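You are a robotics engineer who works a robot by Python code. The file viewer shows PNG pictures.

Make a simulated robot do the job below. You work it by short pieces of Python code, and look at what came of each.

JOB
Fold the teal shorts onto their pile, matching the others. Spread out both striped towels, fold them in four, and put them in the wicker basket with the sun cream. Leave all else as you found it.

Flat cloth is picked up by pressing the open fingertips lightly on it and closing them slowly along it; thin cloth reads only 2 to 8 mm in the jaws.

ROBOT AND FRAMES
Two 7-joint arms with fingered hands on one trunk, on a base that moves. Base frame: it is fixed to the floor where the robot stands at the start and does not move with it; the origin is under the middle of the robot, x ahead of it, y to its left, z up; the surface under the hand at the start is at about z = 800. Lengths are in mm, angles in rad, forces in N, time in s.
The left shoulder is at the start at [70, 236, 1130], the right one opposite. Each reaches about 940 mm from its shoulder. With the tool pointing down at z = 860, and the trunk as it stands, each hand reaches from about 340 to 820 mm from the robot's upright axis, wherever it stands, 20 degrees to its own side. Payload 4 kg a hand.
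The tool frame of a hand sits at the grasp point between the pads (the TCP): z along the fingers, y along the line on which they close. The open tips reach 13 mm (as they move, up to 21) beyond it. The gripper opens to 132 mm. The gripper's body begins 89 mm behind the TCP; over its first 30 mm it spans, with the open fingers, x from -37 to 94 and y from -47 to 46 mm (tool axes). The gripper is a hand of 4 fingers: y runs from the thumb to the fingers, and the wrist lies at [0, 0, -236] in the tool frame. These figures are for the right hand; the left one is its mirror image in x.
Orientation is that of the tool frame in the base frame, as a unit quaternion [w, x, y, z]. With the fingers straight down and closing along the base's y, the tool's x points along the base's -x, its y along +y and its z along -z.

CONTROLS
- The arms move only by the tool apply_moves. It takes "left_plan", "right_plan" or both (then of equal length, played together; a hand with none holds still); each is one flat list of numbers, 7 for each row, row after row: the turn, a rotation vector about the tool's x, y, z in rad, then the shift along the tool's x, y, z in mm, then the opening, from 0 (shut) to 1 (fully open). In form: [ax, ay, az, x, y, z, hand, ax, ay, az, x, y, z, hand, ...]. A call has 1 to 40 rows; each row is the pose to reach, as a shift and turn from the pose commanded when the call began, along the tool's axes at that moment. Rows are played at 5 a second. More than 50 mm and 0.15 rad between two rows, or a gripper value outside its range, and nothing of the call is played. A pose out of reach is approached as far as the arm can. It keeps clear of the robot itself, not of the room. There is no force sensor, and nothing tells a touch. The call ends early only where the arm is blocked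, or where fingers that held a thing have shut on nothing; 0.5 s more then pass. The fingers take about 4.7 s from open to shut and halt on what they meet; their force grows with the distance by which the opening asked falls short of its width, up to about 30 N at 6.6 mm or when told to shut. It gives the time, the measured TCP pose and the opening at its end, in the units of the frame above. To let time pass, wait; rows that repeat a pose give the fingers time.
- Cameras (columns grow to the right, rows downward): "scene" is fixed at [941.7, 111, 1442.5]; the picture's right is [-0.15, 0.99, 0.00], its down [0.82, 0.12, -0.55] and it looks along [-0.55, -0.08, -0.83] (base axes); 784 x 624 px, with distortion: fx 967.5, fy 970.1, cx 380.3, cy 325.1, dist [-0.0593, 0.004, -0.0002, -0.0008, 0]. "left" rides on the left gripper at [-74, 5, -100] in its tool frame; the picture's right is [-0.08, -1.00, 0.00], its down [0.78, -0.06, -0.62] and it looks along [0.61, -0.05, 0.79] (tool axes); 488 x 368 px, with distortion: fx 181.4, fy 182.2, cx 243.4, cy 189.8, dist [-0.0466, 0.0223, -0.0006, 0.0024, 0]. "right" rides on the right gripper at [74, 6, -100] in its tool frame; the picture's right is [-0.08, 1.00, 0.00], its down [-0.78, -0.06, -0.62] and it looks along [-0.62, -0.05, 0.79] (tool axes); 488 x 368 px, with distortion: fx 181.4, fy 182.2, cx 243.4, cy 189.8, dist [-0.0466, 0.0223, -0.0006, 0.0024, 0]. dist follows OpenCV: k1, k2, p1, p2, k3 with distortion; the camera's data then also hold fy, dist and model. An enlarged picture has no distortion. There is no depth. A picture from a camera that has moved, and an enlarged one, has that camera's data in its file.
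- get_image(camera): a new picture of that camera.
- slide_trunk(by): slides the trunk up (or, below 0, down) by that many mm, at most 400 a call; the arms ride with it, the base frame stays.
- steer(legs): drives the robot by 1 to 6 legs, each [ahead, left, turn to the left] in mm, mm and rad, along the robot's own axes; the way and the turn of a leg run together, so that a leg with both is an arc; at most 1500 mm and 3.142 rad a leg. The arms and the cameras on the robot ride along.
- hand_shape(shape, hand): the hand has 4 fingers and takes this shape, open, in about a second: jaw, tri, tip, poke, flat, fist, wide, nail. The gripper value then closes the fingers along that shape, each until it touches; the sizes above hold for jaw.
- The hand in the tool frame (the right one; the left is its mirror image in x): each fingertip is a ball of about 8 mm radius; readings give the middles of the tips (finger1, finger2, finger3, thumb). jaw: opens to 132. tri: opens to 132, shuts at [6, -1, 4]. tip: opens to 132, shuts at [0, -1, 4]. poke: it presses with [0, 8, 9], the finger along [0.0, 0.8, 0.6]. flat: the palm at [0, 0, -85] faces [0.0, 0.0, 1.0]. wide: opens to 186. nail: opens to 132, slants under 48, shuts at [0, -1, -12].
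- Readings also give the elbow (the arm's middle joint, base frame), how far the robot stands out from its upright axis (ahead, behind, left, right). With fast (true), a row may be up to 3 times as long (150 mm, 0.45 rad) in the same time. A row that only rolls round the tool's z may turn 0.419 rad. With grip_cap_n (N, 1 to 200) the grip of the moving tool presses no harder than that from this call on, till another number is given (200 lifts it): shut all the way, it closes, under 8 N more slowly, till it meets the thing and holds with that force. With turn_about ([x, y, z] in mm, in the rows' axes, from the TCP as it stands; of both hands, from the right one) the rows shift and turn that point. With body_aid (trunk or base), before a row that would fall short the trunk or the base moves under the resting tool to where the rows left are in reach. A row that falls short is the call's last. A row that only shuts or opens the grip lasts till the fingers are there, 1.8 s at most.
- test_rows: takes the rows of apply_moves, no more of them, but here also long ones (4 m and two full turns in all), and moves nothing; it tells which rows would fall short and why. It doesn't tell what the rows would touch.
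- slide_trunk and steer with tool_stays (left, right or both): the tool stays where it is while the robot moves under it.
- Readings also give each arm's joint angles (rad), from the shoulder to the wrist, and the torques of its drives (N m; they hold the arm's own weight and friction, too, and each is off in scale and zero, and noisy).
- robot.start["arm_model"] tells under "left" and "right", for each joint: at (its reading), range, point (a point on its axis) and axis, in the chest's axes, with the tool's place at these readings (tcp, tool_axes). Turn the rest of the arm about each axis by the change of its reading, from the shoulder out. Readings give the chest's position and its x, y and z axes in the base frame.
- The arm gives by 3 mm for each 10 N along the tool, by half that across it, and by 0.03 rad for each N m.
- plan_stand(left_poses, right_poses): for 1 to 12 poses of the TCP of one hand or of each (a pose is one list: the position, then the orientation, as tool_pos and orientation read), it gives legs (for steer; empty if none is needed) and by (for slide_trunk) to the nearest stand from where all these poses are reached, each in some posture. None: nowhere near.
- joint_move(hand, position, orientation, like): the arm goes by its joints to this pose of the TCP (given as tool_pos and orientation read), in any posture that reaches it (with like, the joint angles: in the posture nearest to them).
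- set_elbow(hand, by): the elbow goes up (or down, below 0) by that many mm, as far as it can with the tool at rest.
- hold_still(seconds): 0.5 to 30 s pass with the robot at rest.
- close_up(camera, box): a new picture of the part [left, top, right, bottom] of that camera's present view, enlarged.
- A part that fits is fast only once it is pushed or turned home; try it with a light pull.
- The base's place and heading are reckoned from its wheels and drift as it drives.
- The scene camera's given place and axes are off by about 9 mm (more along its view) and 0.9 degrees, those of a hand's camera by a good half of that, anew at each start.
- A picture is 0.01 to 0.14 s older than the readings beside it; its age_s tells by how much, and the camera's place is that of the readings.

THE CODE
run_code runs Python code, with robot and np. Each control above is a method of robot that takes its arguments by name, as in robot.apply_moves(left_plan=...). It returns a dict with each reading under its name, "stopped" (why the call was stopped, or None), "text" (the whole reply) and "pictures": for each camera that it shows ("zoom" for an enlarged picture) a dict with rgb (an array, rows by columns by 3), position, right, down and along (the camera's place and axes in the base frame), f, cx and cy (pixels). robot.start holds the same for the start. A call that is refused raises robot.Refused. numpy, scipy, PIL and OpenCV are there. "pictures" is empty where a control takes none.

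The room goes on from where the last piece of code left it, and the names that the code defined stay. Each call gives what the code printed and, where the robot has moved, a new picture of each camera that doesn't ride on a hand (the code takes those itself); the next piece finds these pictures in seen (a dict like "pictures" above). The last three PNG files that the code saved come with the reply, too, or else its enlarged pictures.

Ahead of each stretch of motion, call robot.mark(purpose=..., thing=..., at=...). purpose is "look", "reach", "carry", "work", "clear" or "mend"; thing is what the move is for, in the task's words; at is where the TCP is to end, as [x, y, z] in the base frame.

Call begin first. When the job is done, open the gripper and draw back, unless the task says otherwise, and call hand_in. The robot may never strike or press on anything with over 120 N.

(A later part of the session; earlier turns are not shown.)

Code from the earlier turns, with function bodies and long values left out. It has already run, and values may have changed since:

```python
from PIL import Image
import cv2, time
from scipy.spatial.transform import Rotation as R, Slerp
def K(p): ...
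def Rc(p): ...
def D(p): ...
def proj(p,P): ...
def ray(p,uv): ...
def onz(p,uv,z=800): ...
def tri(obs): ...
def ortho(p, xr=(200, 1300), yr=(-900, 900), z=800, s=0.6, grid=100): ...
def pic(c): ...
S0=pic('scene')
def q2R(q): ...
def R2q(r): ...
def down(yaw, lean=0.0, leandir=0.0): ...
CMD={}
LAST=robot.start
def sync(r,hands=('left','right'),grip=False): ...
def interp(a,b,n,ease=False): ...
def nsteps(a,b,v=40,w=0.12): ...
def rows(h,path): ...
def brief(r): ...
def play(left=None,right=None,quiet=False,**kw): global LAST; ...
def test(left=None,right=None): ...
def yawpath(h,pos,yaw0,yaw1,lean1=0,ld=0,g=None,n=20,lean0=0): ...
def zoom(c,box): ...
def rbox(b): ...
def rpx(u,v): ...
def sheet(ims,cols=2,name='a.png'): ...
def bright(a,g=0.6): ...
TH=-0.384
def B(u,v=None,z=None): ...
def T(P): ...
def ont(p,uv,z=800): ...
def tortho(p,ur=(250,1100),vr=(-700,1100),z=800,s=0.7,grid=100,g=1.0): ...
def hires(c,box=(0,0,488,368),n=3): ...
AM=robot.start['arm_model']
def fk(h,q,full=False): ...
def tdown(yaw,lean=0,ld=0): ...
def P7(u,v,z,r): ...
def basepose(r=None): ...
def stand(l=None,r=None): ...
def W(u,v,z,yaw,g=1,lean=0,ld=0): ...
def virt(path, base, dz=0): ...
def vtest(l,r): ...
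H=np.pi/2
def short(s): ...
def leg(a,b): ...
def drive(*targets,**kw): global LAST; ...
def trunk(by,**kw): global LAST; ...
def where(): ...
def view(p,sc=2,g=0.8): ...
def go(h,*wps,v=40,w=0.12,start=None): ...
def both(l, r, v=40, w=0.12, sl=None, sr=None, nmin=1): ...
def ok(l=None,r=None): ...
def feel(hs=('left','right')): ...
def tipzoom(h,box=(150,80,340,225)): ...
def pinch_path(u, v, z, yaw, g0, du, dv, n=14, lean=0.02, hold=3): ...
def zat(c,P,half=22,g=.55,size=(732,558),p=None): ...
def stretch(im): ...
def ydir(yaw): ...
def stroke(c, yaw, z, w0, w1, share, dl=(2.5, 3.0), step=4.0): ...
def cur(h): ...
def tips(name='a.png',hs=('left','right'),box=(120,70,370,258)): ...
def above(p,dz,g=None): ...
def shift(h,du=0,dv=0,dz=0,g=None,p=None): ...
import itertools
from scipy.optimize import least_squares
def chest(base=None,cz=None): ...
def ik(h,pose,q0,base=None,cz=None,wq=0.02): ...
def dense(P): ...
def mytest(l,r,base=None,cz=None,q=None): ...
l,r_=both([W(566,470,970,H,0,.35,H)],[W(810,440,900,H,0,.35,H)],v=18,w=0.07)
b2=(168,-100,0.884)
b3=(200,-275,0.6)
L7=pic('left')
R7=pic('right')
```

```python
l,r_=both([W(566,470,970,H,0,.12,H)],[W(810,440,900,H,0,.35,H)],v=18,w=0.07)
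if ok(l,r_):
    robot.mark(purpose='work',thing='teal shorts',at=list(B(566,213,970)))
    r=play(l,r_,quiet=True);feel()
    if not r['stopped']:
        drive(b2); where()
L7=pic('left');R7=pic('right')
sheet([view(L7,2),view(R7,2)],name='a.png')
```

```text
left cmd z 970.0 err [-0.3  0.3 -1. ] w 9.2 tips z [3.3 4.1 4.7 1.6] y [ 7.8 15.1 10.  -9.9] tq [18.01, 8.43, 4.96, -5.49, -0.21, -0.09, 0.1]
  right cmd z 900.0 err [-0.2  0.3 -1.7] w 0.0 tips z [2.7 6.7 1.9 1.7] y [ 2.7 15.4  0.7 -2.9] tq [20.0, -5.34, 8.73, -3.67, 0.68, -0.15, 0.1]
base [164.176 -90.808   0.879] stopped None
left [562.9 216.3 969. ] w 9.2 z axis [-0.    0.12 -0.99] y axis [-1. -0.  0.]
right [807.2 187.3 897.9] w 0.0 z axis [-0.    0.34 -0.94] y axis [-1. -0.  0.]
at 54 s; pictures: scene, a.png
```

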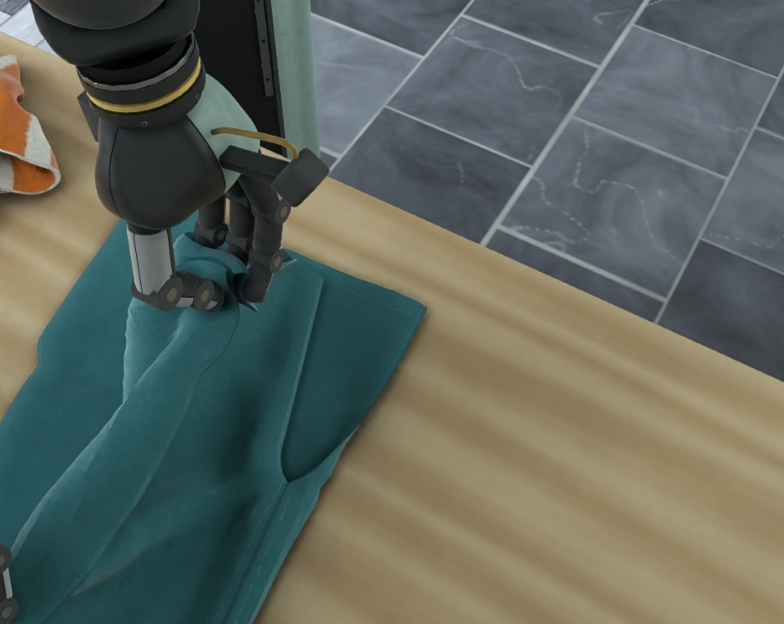

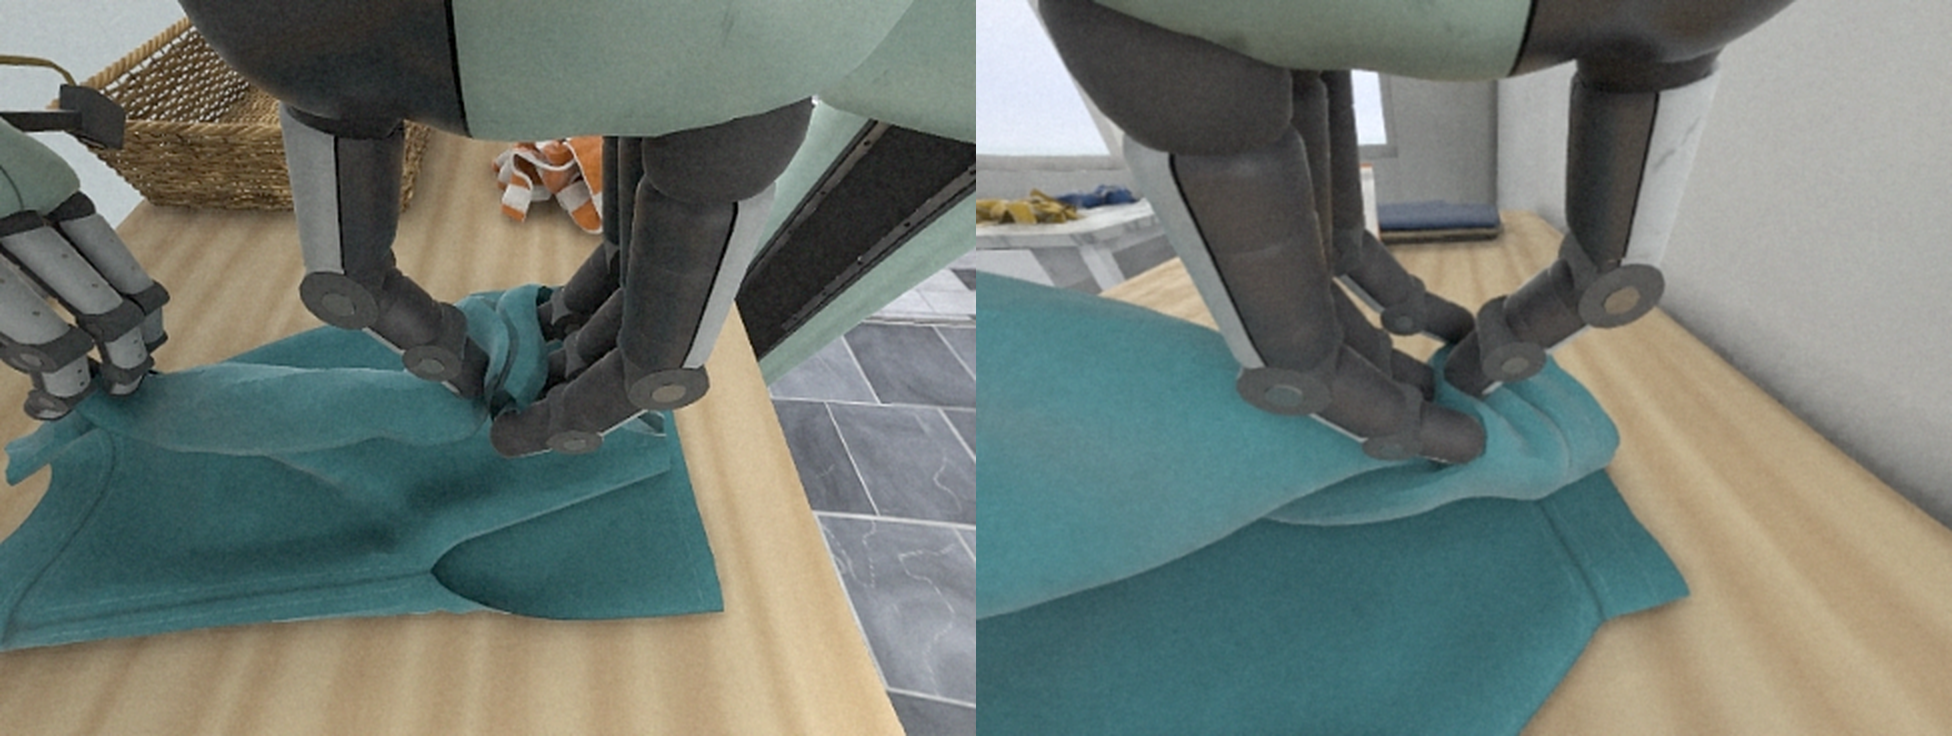

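```python
def adj(p,x):
    q=dict(p);Rr=R.from_rotvec(x[3:6]);q['position']=np.array(p['position'])+x[:3]
    for k in ('right','down','along'): q[k]=Rr.apply(p[k])
    return q
def tipsB(r,h): return q2R(r[h+'_orientation']).apply(np.array(r[h+'_fingertips']))+r[h+'_tool_pos']
tl=tipsB(robot.start,'left');tr=tipsB(robot.start,'right')
PP=[B(415,281,804),B(415,346,804),B(411,-8,804),B(598,312,803),B(600,25,803),tl[3],tl[0],tr[2],tr[1],tr[0]]
UV=[(425,313),(499,347),(153,178),(340,517),(37,347),(459,141),(676,187),(219,203),(228,180),(236,159)]
f=lambda x:np.r_[(proj(adj(S0,x),PP)-UV).ravel()/2.5,x[:3]/9,x[3:]/0.012]
o=least_squares(f,np.zeros(6),x_scale=[1,1,1,1e-3,1e-3,1e-3]);XS=o.x;print(XS,np.round(proj(adj(S0,XS),PP)-UV,1))
def spic(): return adj(pic('scene'),XS)
S7=spic()
print('crotch',ont(S7,(288,482),812),'fold',ont(S7,[(318,500),(262,620)],806),'upper inner hem',ont(S7,(322,278),812),'lower inner hem',ont(S7,(427,308),804),'notch',ont(S7,(39,360),803))
print('L7 crotch',ont(L7,rpx(434,572),812),'upper hem',ont(L7,rpx(670,468),812),'lower hem',ont(L7,rpx(724,610),804),'fold',ont(L7,[rpx(420,613),rpx(5,650)],806))
print('R7 lower waist corner',ont(R7,rpx(1690-976,595),804))
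X,e=tri([(S7,(288,482)),(L7,rpx(434,572))]);print(T(X),e)
X,e=tri([(S7,(322,278)),(L7,rpx(670,468))]);print(T(X),e)
X,e=tri([(S7,(427,308)),(L7,rpx(724,610))]);print(T(X),e)
sheet([tortho(S7,ur=(330,950),vr=(-80,420),z=806,s=1.4,grid=50,g=.6),tortho(L7,ur=(330,950),vr=(-80,420),z=806,s=1.4,grid=50,g=.6)],name='a.png')
Image.fromarray(bright(zoom('scene',[60,190,400,460])['rgb'],.55)).save('b.png')
```

```text
[ 5.51689225e+00  1.67720115e+01  1.24266564e+01  4.31232171e-03
  1.50060043e-02 -1.87558272e-03] [[ 2.8  1.2]
 [-0.3  0.9]
 [-1.7  0.7]
 [ 3.7 -4.8]
 [ 2.6 -2.2]
 [ 6.3  0.7]
 [ 1.   2.7]
 [-3.2  0.4]
 [-4.1  0.6]
 [-6.7 -0.2]]
crotch [[601.7 267.2 812. ]] fold [[600.4 291.8 806. ]
 [693.8 306.  806. ]] upper inner hem [[432.7 189.9 812. ]] lower inner hem [[409.9 277.5 804. ]] notch [[611.3  34.5 803. ]]
L7 crotch [[591.5 279.2 812. ]] upper hem [[430.8 201.8 812. ]] lower hem [[407.9 286.  804. ]] fold [[597.5 301.9 806. ]
 [834.6 334.4 806. ]]
R7 lower waist corner [[895.4 148.9 804. ]]
[596.35637014 272.77084207 808.62100446] [7.8174175451893895, 7.817417545189366]
[452.43259641 209.63774594 850.0752566 ] [4.728976824808695, 4.728976824808669]
[422.61091404 284.69046438 827.17482217] [1.9716542381699977, 1.9716542381700382]
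at 54 s; pictures: a.png, b.png
```

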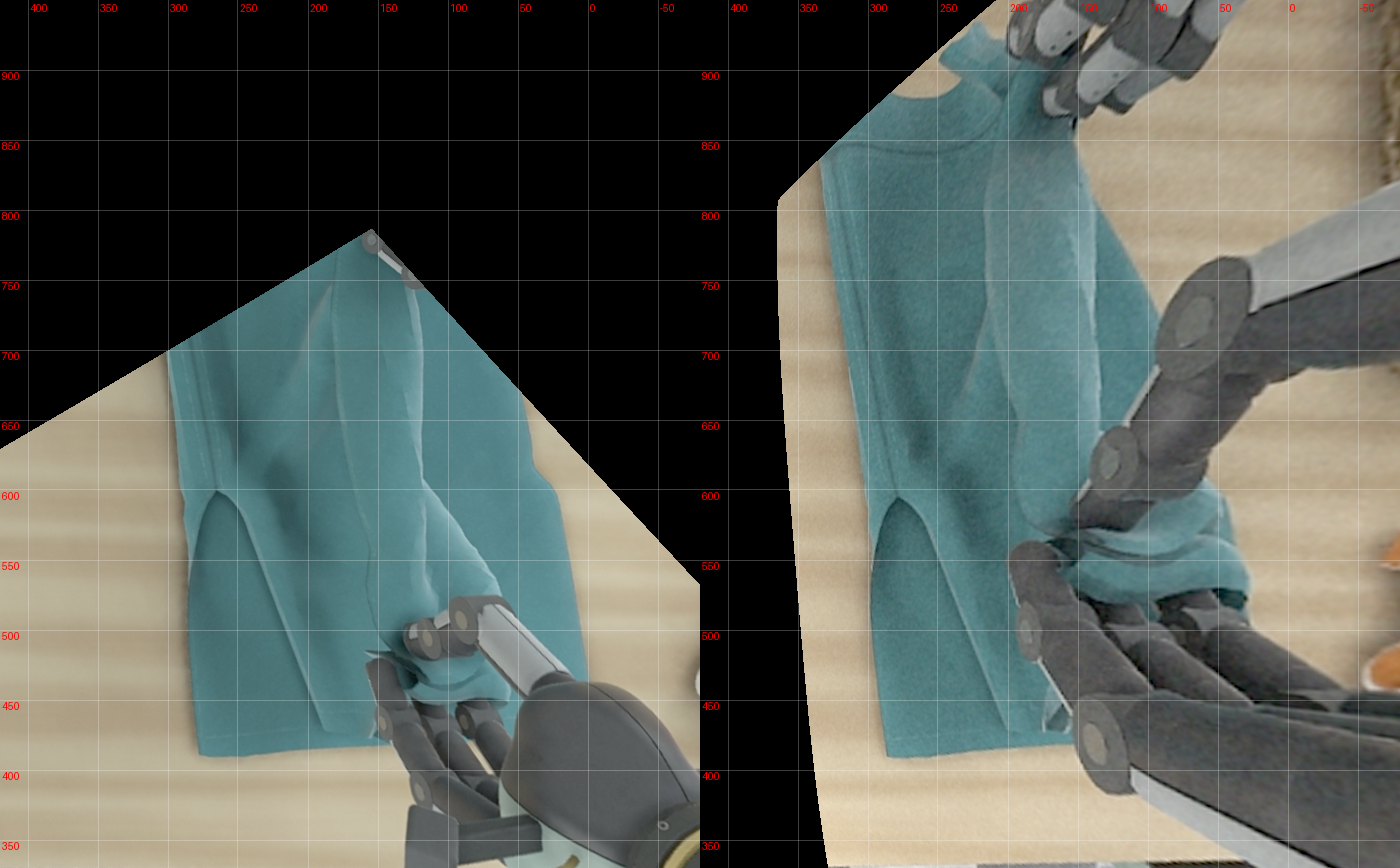

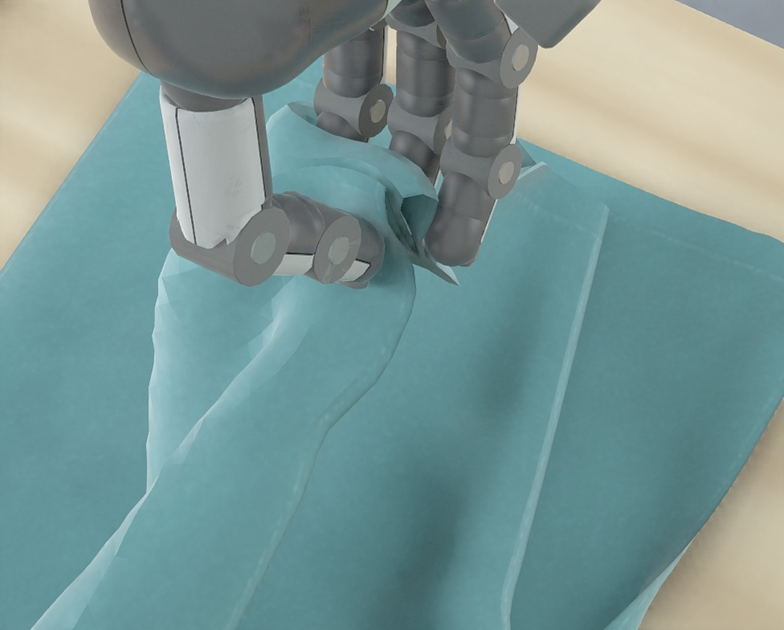

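```python
for ln in (0.9,1.15):
 for dz in (0,100):
  good=[]
  for b in itertools.product((100,160,220),(-400,-280,-180,-90),(0.3,0.6,0.9)):
    if np.hypot(b[0]-358,b[1]+590)<330: continue
    l=[W(555,260,1000,H,0,ln*.5,H),W(545,170,930,H,0,ln*.8,H),W(540,95,870,H,0,ln,H),W(540,70,875,H,0,ln,H)]
    r_=[W(810,300,940,H,0,ln*.5,H),W(810,240,900,H,0,ln*.8,H),W(810,195,870,H,0,ln,H),W(810,175,875,H,0,ln,H)]
    s=short(vtest(virt(l,b,dz),virt(r_,b,dz)))
    if s=='OK': good.append((b,[int(x) for x in mytest(l,r_,b,1129+dz)[0]]))
  print(ln,dz,good)
```

```text
0.9 0 []
0.9 100 []
1.15 0 []
1.15 100 []
at 54 s; pictures: scene
```

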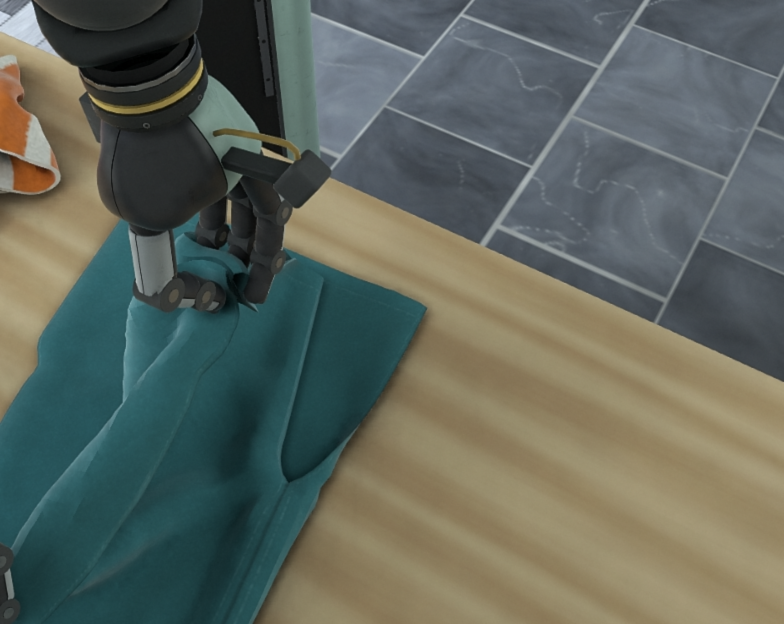

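```python
def rodb(a,th):
    Kx=np.array([[0,-a[2],a[1]],[a[2],0,-a[0]],[-a[1],a[0],0]])
    return np.eye(3)+np.sin(th)[:,None,None]*Kx+(1-np.cos(th))[:,None,None]*(Kx@Kx)
def fkb(h,Q):
    m=AM[h];n=len(Q);Rm=np.tile(np.eye(3),(n,1,1));t=np.zeros((n,3));pts=[];axs=[]
    for i in range(7):
        a=np.array(m['axis'][i]);a=a/np.linalg.norm(a);p=np.array(m['point'][i])
        pts.append(Rm@p+t);axs.append(Rm@a)
        Ri=rodb(a,Q[:,i]-m['at'][i]);t=t+np.einsum('nij,nj->ni',Rm,p-Ri@p);Rm=Rm@Ri
    return Rm@np.array(m['tcp'])+t,Rm@np.array(m['tool_axes']).T,np.stack(pts,1),np.stack(axs,1)
rng=np.random.default_rng(0)
def iks(h,pose,base=None,cz=None,n=48,q0=None,sp=0.5,its=50):
    c,Rb=chest(base,cz);p=Rb.inv().apply(pose[0]-c);Rt=(Rb.inv()*pose[1]).as_matrix()
    lo,hi=np.array(AM[h]['range']).T
    Q=lo+(hi-lo)*rng.random((n,7)) if q0 is None else np.clip(np.array(q0)+sp*rng.normal(size=(n,7)),lo,hi)
    for it in range(its):
        t,Ro,pts,ax=fkb(h,Q)
        e=np.c_[(p-t)/300,R.from_matrix(Rt@Ro.transpose(0,2,1)).as_rotvec()]
        J=np.concatenate([np.cross(ax,t[:,None]-pts)/300,ax],2).transpose(0,2,1)
        w=np.ones((n,7))
        for k in range(2):
            Jw=J*w[:,None,:]
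            dq=np.einsum('nji,nj->ni',Jw,np.linalg.solve(Jw@Jw.transpose(0,2,1)+2e-3*np.eye(6),e[...,None])[...,0])
            w=w*~(((Q<=lo+1e-6)&(dq<0))|((Q>=hi-1e-6)&(dq>0)))
        dq*=np.minimum(1,0.4/(np.abs(dq).max(1)+1e-9))[:,None];Q=np.clip(Q+dq,lo,hi)
    t,Ro,pts,ax=fkb(h,Q);er=np.linalg.norm(p-t,axis=1)+300*R.from_matrix(Rt@Ro.transpose(0,2,1)).magnitude()
    g=er<2;mg=np.minimum(Q-lo,hi-Q)[:,:6].min(1)
    return Q[g],mg[g],pts[g]
def best(h,pose,base=None,cz=None,q0=None):
    Q,mg,pts=iks(h,pose,base,cz,q0=q0 if q0 is not None else LAST[h+'_joint angles'])
    if not len(Q): return None
    i=np.argmax(mg);return round(float(mg[i]),2),np.round(Q[i],2),np.round(pts[i,3])
t0=time.time()
for ln,ld in ((0.6,H),(0.9,H),(1.15,H),(1.15,1.1),(1.3,0.8)):
  for b in [(164,-91,0.88),(200,-280,0.6),(100,-400,0.9),(160,-280,0.9),(160,-180,0.5)]:
    print(ln,round(ld,2),b,best('left',W(540,90,870,ld,0,ln,ld),b))
print(time.time()-t0)
```

```text
0.6 1.57 (164, -91, 0.88) None
0.6 1.57 (200, -280, 0.6) (0.25, array([ 2.28, -0.15, -2.29,  2.  , -1.19,  0.23, -0.29]), array([337., 160., 207.]))
0.6 1.57 (100, -400, 0.9) (0.03, array([ 1.86, -0.37, -2.13,  0.96, -1.42,  0.05, -1.17]), array([371.,  84.,  76.]))
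0.6 1.57 (160, -280, 0.9) (0.0, array([ 2.03, -0.4 , -2.03,  1.46, -1.46,  0.12, -0.72]), array([350.,  75., 125.]))
0.6 1.57 (160, -180, 0.5) (0.14, array([ 2.21, -0.26, -2.16,  1.86, -1.32,  0.35, -0.2 ]), array([340., 119., 183.]))
0.9 1.57 (164, -91, 0.88) None
0.9 1.57 (200, -280, 0.6) (0.02, array([ 2.17, -0.38, -2.3 ,  1.91, -1.44,  0.2 , -0.18]), array([337.,  85., 161.]))
0.9 1.57 (100, -400, 0.9) None
0.9 1.57 (160, -280, 0.9) None
0.9 1.57 (160, -180, 0.5) None
1.15 1.57 (164, -91, 0.88) None
1.15 1.57 (200, -280, 0.6) None
1.15 1.57 (100, -400, 0.9) None
1.15 1.57 (160, -280, 0.9) None
1.15 1.57 (160, -180, 0.5) None
1.15 1.1 (164, -91, 0.88) None
1.15 1.1 (200, -280, 0.6) None
1.15 1.1 (100, -400, 0.9) (0.06, array([ 1.87, -0.33, -2.26,  1.52, -1.4 , -0.68, -0.94]), array([378.,  99.,  76.]))
1.15 1.1 (160, -280, 0.9) None
1.15 1.1 (160, -180, 0.5) None
1.3 0.8 (164, -91, 0.88) (0.0, array([-0.5 , -0.4 , -1.29,  1.9 ,  1.09,  0.03,  0.83]), array([ -74.,   72., -274.]))
1.3 0.8 (200, -280, 0.6) (0.0, array([-0.56, -0.4 , -0.62,  2.37,  0.69, -0.3 ,  0.76]), array([ -77.,   83., -279.]))
1.3 0.8 (100, -400, 0.9) (0.47, array([ 1.63,  0.1 , -2.04,  1.77, -1.  , -1.32, -1.68]), array([415., 243.,   9.]))
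1.3 0.8 (160, -280, 0.9) (0.2, array([ 1.25,  0.22, -1.8 ,  2.08, -0.51, -1.8 , -2.46]), array([ 393.,  282., -113.]))
1.3 0.8 (160, -180, 0.5) None
0.7480182647705078
at 54 s; pictures: none, as the robot has not moved
```

```python
for b in [(205,-270,0.6),(205,-270,0.68),(220,-260,0.62),(215,-240,0.55)]:
    l=[CMD['left'],W(574,320,1060,H,0,.25,H),W(574,370,1040,H,0,.3,H),W(565,260,975,H,0,.5,H),W(548,120,865,H,0,.72,H),W(548,90,870,H,0,.72,H)]
    r_=[CMD['right'],W(808,295,955,H,0,.9,H),W(808,330,950,H,0,1.0,H),W(810,265,915,H,0,1.0,H),W(810,200,865,H,0,1.05,H),W(810,175,872,H,0,1.05,H)]
    print(b,short(vtest(virt(l,b),virt(r_,b))),mytest(l,r_,b)[0])
    print('   ',[ (best('left',p,b) or [None])[0] for p in l],[(best('right',p,b) or [None])[0] for p in r_])
```

```text
(205, -270, 0.6) OK [  0.   0. 218. 391.]
    [0.27, 0.12, 0.12, 0.19, 0.19, 0.15] [0.25, 0.43, 0.33, 0.62, 0.85, 0.93]
(205, -270, 0.68) OK [  0.   0. 228. 391.]
    [0.29, 0.14, 0.14, 0.22, 0.14, 0.1] [0.43, 0.6, 0.52, 0.77, 0.98, 1.04]
(220, -260, 0.62) OK [  0.   0. 229. 373.]
    [0.26, 0.14, 0.14, 0.21, 0.17, 0.13] [0.38, 0.54, 0.46, 0.71, 0.92, 1.0]
(215, -240, 0.55) OK [  0.   0. 227. 368.]
    [0.27, 0.13, 0.12, 0.19, 0.18, 0.13] [0.31, 0.47, 0.4, 0.65, 0.86, 0.94]
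at 54 s; pictures: scene
```

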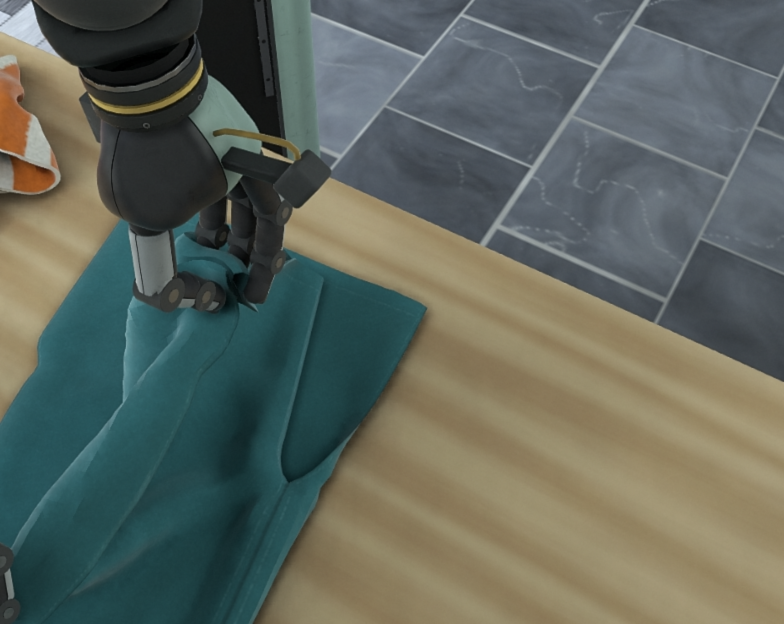

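```python
robot.mark(purpose='mend',thing='teal shorts',at=list(B(574,368,1040)))
r=drive((212,-262,0.6),tool_stays='both'); where()
l,r_=both([W(574,320,1058,H,0,.25,H),W(574,368,1040,H,0,.3,H)],[W(808,295,955,H,0,.85,H),W(808,330,950,H,0,1.0,H)],v=20,w=0.08)
if not r['stopped'] and ok(l,r_):
    r=play(l,r_,quiet=True);feel()
L8=pic('left');R8=pic('right');S8=spic()
sheet([view(L8,2),view(R8,2)],name='a.png')
sheet([tortho(S8,ur=(330,950),vr=(-80,420),z=806,s=1.4,grid=50,g=.6),tortho(L8,ur=(330,950),vr=(-80,420),z=806,s=1.4,grid=50,g=.6)],name='b.png')
```

```text
base [ 214.291 -265.02     0.607] stopped None
left [560.5 220.2 969. ] w 9.2 z axis [-0.    0.12 -0.99] y axis [-1.   -0.01 -0.  ]
right [805.5 192.9 898.7] w 0.0 z axis [ 0.    0.34 -0.94] y axis [-1.   -0.   -0.01]
  left cmd z 1040.0 err [ 1.6 -1.9 -0.3] w 9.2 tips z [3.3 4.1 4.7 1.6] y [ 7.8 15.1 10.  -9.9] tq [21.88, -1.25, 4.47, -6.04, -0.07, -0.42, 0.08]
  right cmd z 950.0 err [ 0.4 -1.3  0.3] w 0.0 tips z [2.5 6.7 1.9 0.4] y [ 2.1 15.4  0.7 -2.7] tq [28.33, 1.1, 6.59, -2.83, 1.84, 0.03, 0.03]
at 62 s; pictures: scene, a.png, b.png
```

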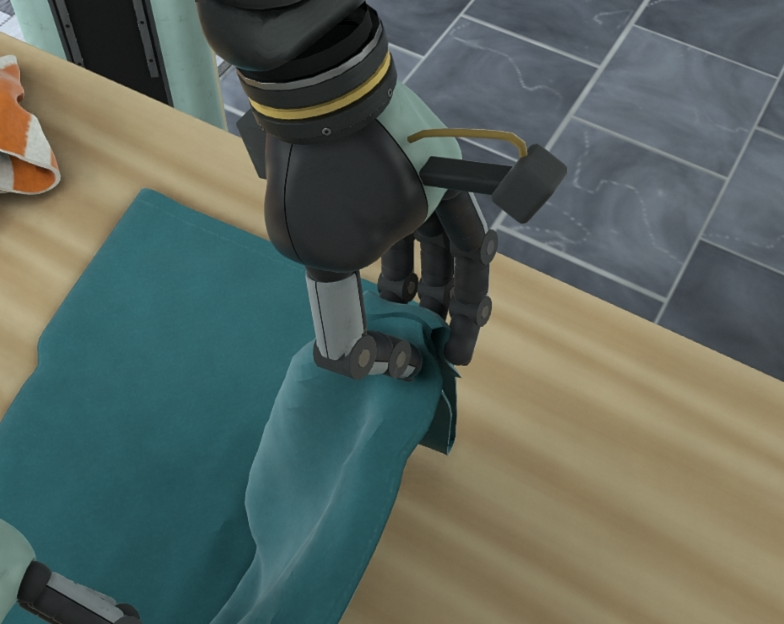

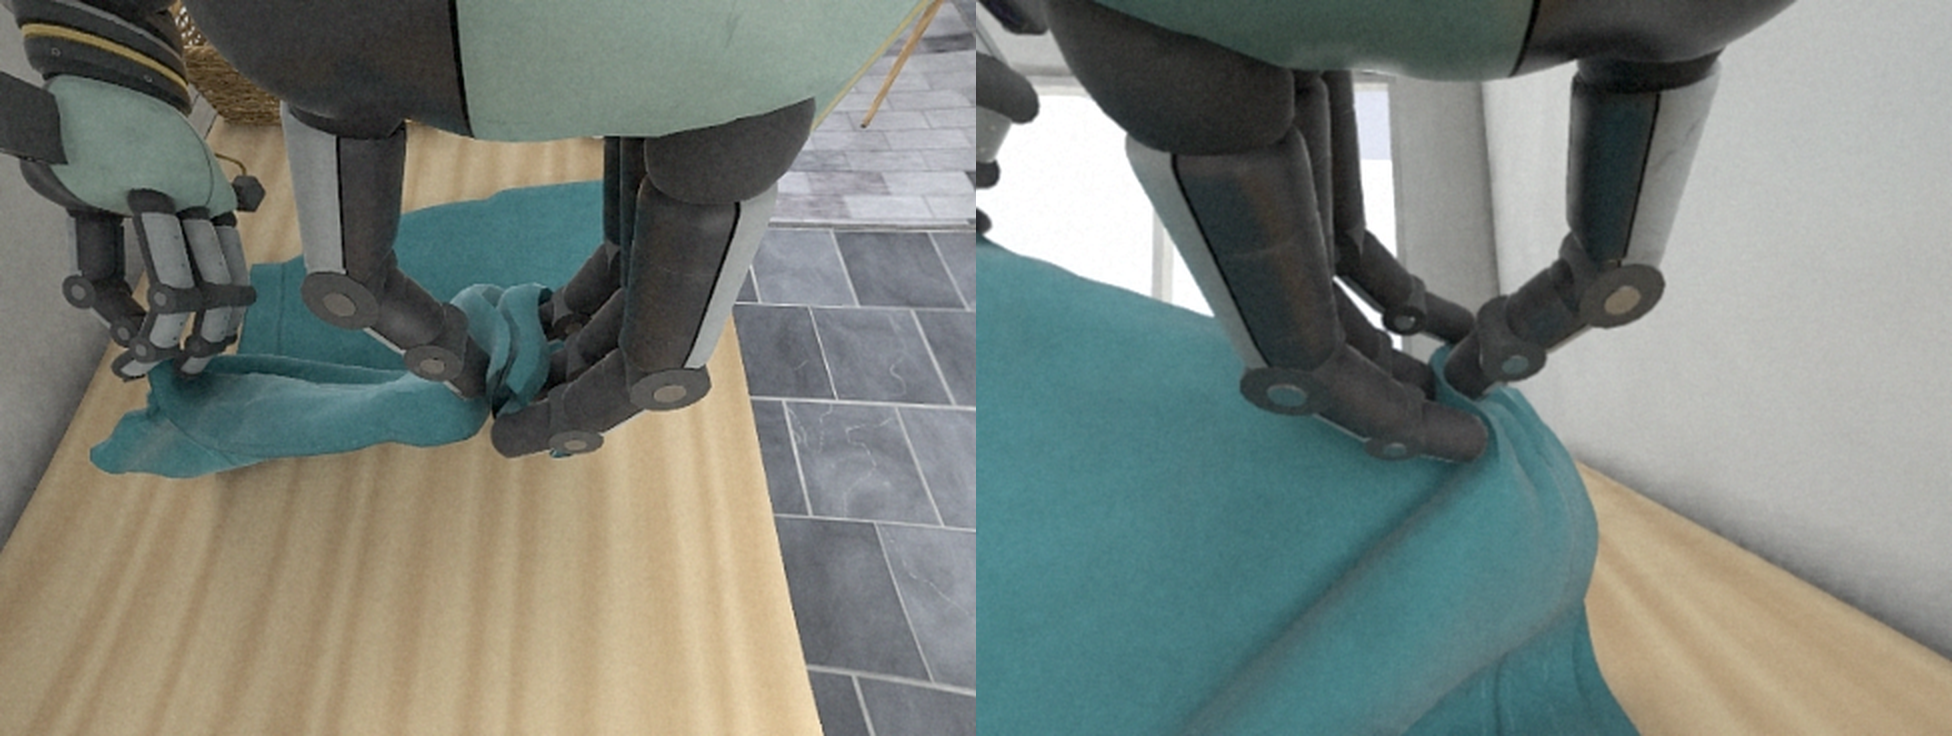

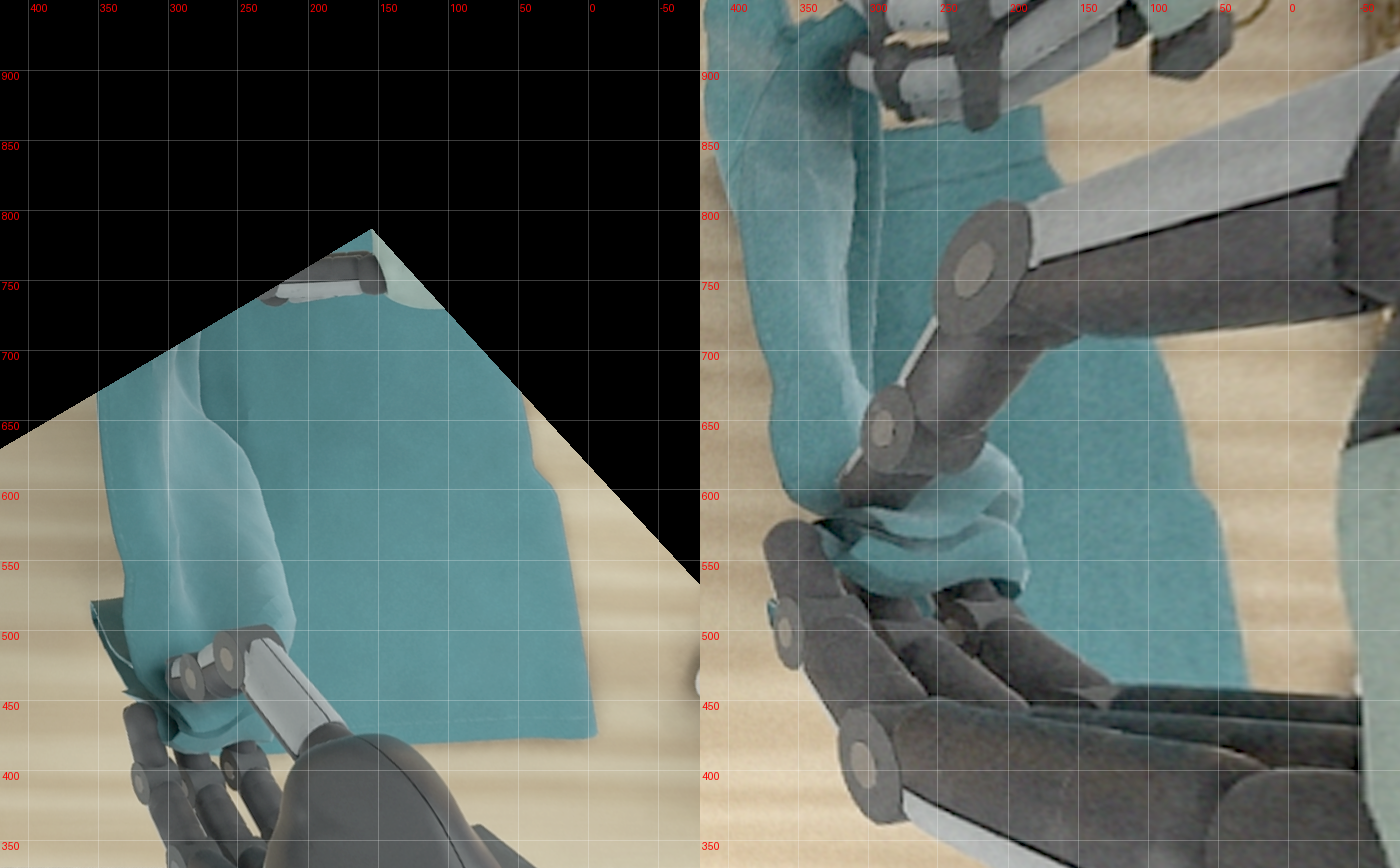

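```python
robot.mark(purpose='work',thing='teal shorts',at=list(B(555,165,872)))
l,r_=both([W(570,335,1025,H,0,.38,H),W(555,165,872,H,0,.8,H)],[W(808,318,948,H,0,1.0,H),W(806,228,872,H,0,1.12,H)],v=18,w=0.08)
if ok(l,r_):
    r=play(l,r_,quiet=True);feel()
L9=pic('left');R9=pic('right');S9=spic()
sheet([view(L9,2),view(R9,2)],name='a.png')
sheet([tortho(S9,ur=(330,950),vr=(-80,420),z=806,s=1.4,grid=50,g=.6),tortho(L9,ur=(330,950),vr=(-80,420),z=806,s=1.4,grid=50,g=.6)],name='b.png')
```

```text
left cmd z 872.0 err [ 1.8 -1.4 -0.8] w 8.8 tips z [3.3 4.1 4.7 1.6] y [ 7.8 15.1 10.  -9.9] tq [17.03, 6.01, 2.86, -2.59, -1.48, 0.04, 0.1]
  right cmd z 872.0 err [ 0.6 -1.4  0.3] w 0.0 tips z [2.5 7.  1.9 0.4] y [ 2.7 15.4 -0.4 -2.7] tq [26.17, 0.99, 9.72, -1.3, 2.02, -0.27, 0.08]
at 66 s; pictures: scene, a.png, b.png
```

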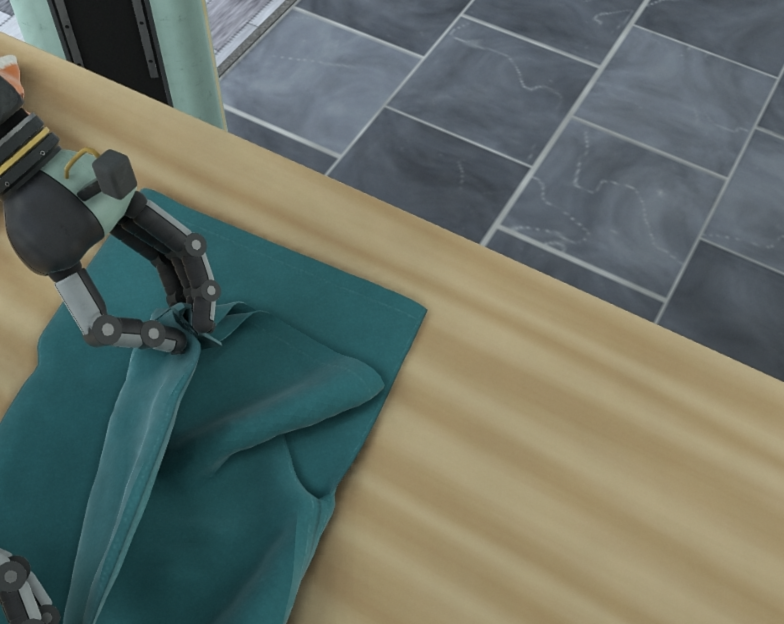

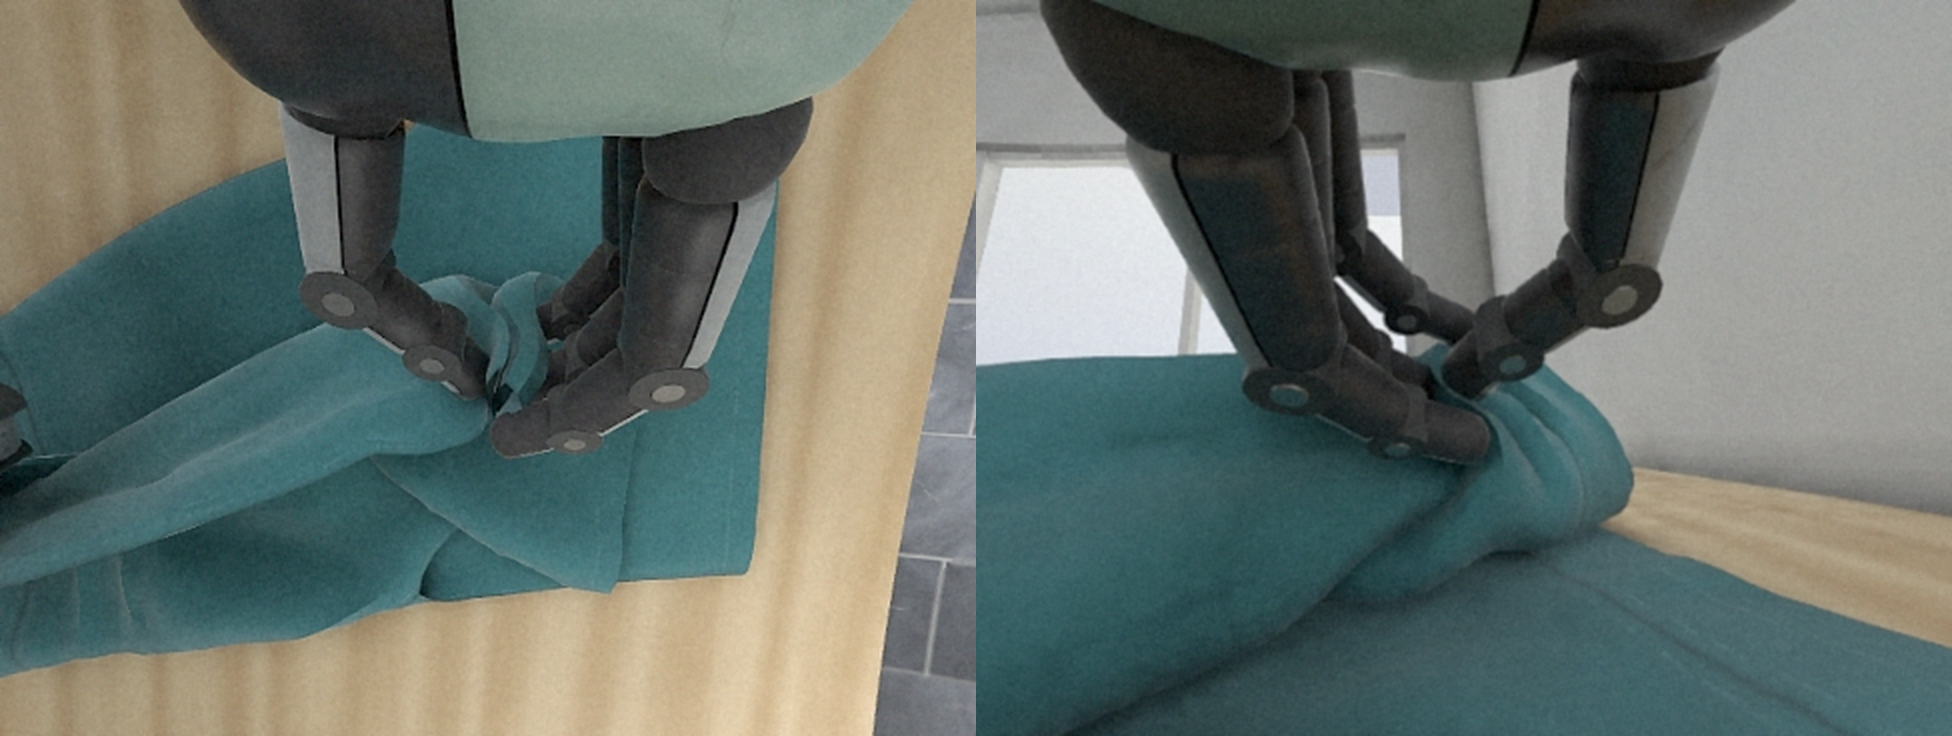

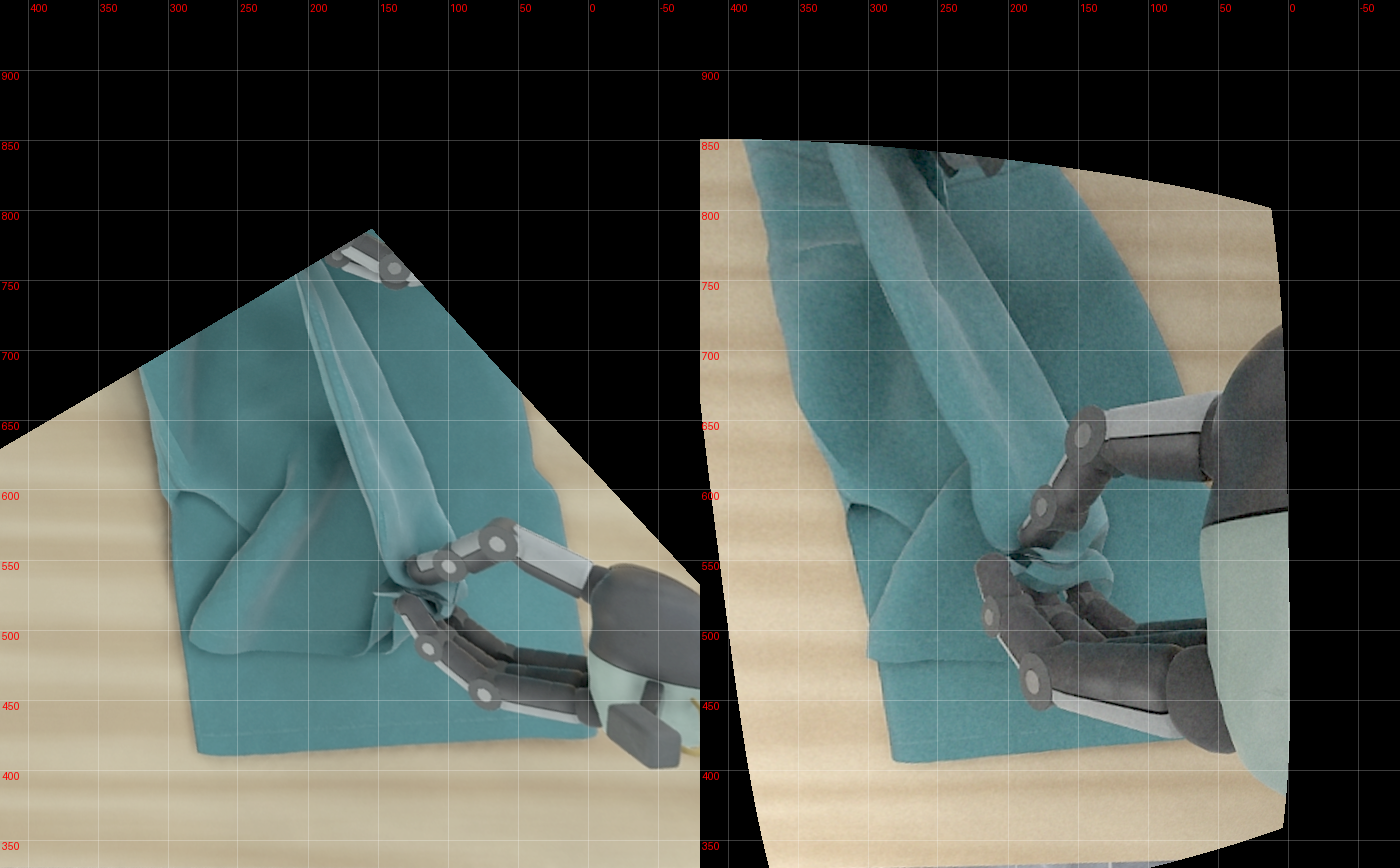

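```python
robot.mark(purpose='clear',thing='teal shorts',at=list(B(550,100,865)))
l,r_=both([shift('left',-2,-10,-8,17/132)],[shift('right',0,-10,-6,7/132)],nmin=2)
l=[(p[0],p[1],17/132) for p in l];r_=[(p[0],p[1],7/132) for p in r_]
r=play(l+[l[-1]]*2,r_+[r_[-1]]*2,quiet=True);feel()
L10=pic('left');R10=pic('right')
sheet([view(L10,2),view(R10,2)],name='a.png')
```

```text
left cmd z 864.0 err [ 1.3 -1.6 -0.8] w 18.0 tips z [4.8 5.6 4.5 3.9] y [ 16.6  16.9  17.9 -18.9] tq [17.41, 5.59, 2.95, -3.2, -1.36, -0.18, -0.01]
  right cmd z 866.0 err [ 1.1 -2.   0.2] w 7.3 tips z [5.8 5.3 5.1 4. ] y [ 11.6  11.2  11.1 -13.4] tq [25.7, -0.01, 9.43, -0.59, 1.92, 0.15, 0.1]
at 68 s; pictures: scene, a.png
```

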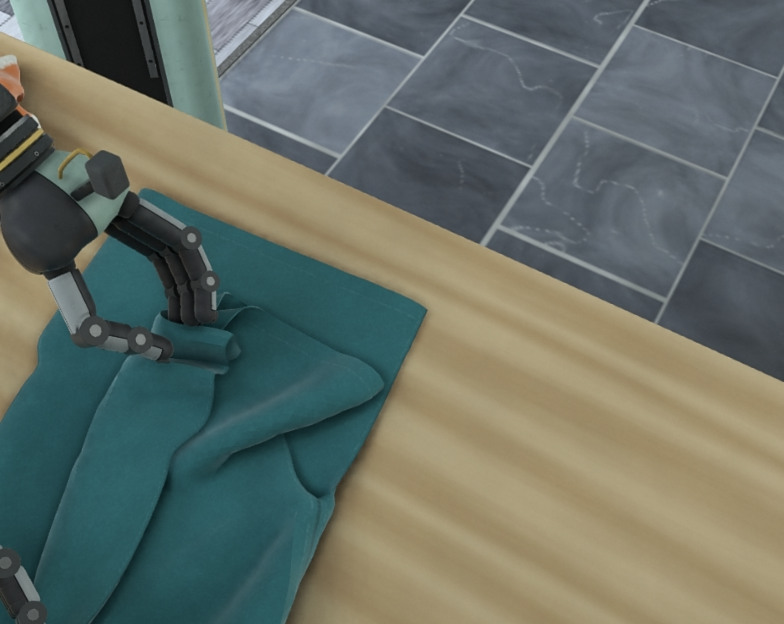

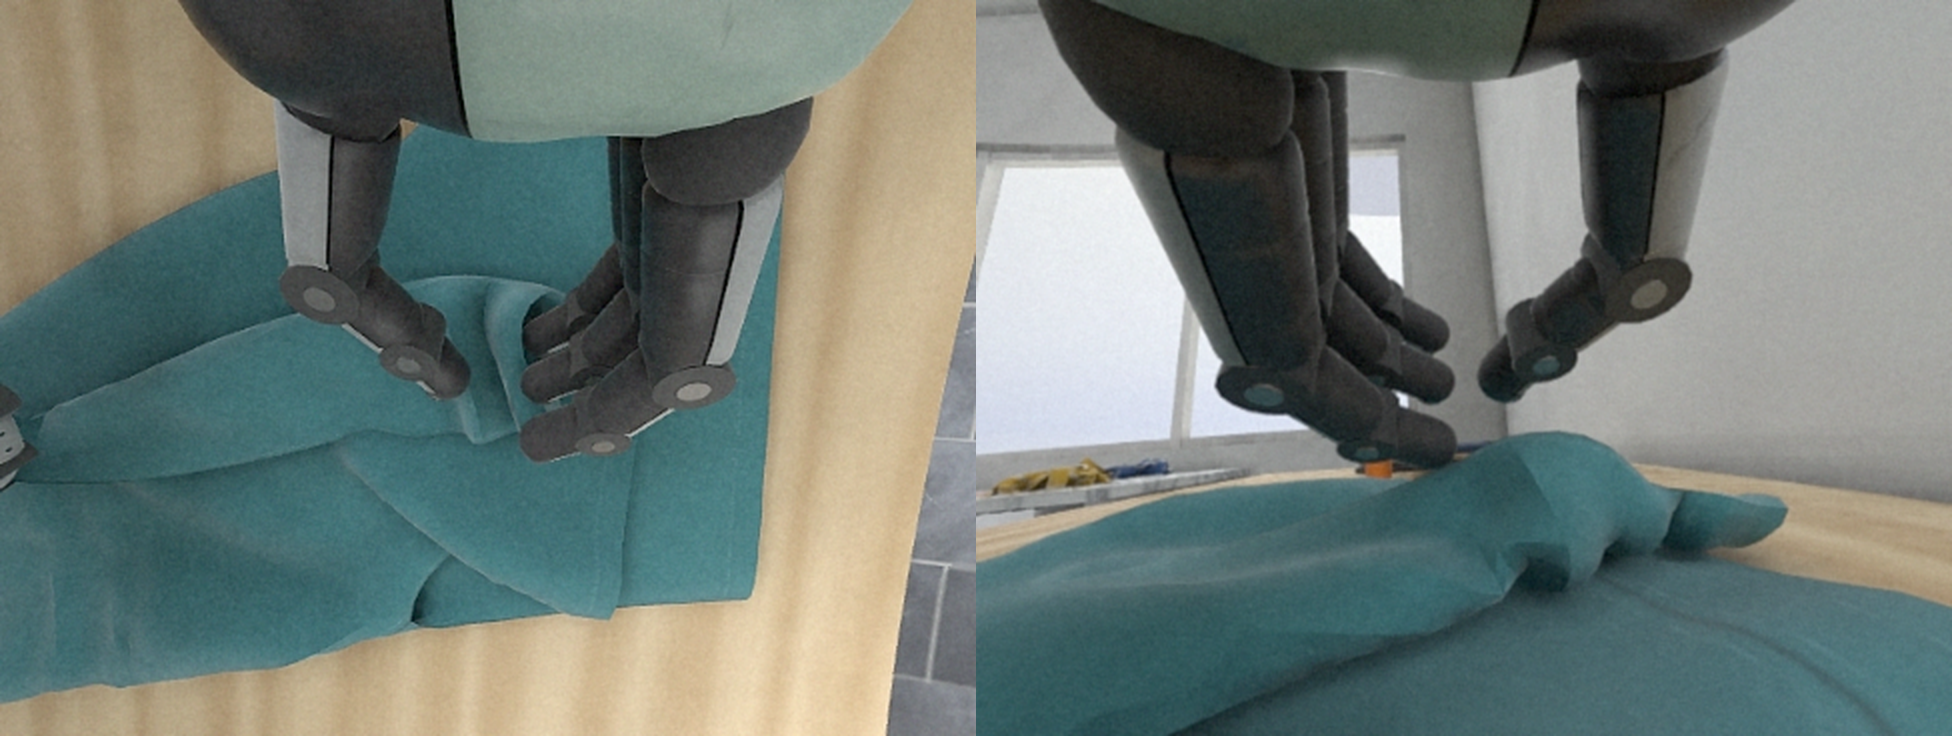

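```python
def RB(x,y,z,yaw,g=1,lean=0,ld=0,base=None):
    # pose given in the robot's own frame
    b=basepose() if base is None else base;c,s=np.cos(b[2]),np.sin(b[2])
    return W(b[0]+c*x-s*y,b[1]+s*x+c*y,z,yaw+b[2],g,lean,ld+b[2])
l1,r1=both([shift('left',0,0,45,0.25)],[shift('right',0,0,45,0.2)],nmin=3)
l2,r2=both([RB(560,170,1080,np.pi-0.2,0.6)],[RB(560,-170,1080,0.2,0.7)],sl=l1[-1],sr=r1[-1],nmin=12)
print(mytest((l1+l2)[::2],(r1+r2)[::2])[0])
if ok(l1+l2,r1+r2):
    robot.mark(purpose='clear',thing='teal shorts',at=list(l2[-1][0]))
    play(l1+l2,r1+r2,quiet=True)
    robot.mark(purpose='mend',thing='teal shorts',at=list(B(650,190,830)))
    drive((100,170,0.04)); where()
L11=pic('left');R11=pic('right');S11=spic()
sheet([view(L11,2),view(R11,2)],name='a.png')
hl=hires('left',(60,0,428,200),n=2);hr=hires('right',(60,0,428,200),n=2)
sheet([tortho(x,ur=(310,950),vr=(-50,420),z=806,s=1.15,grid=50,g=.6) for x in (S11,[L11]+hl,[R11]+hr)],cols=3,name='b.png')
```

```text
[  0.   0. 187. 413.]
base [9.88850e+01 1.64204e+02 6.40000e-02] stopped None
left [ 645.2  365.5 1079.6] w 77.9 z axis [-0.  0. -1.] y axis [-0.14 -0.99 -0.  ]
right [ 665.9   26.8 1080.2] w 91.0 z axis [-0.    0.01 -1.  ] y axis [-0.26  0.97  0.01]
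at 76 s; pictures: scene, a.png, b.png
```

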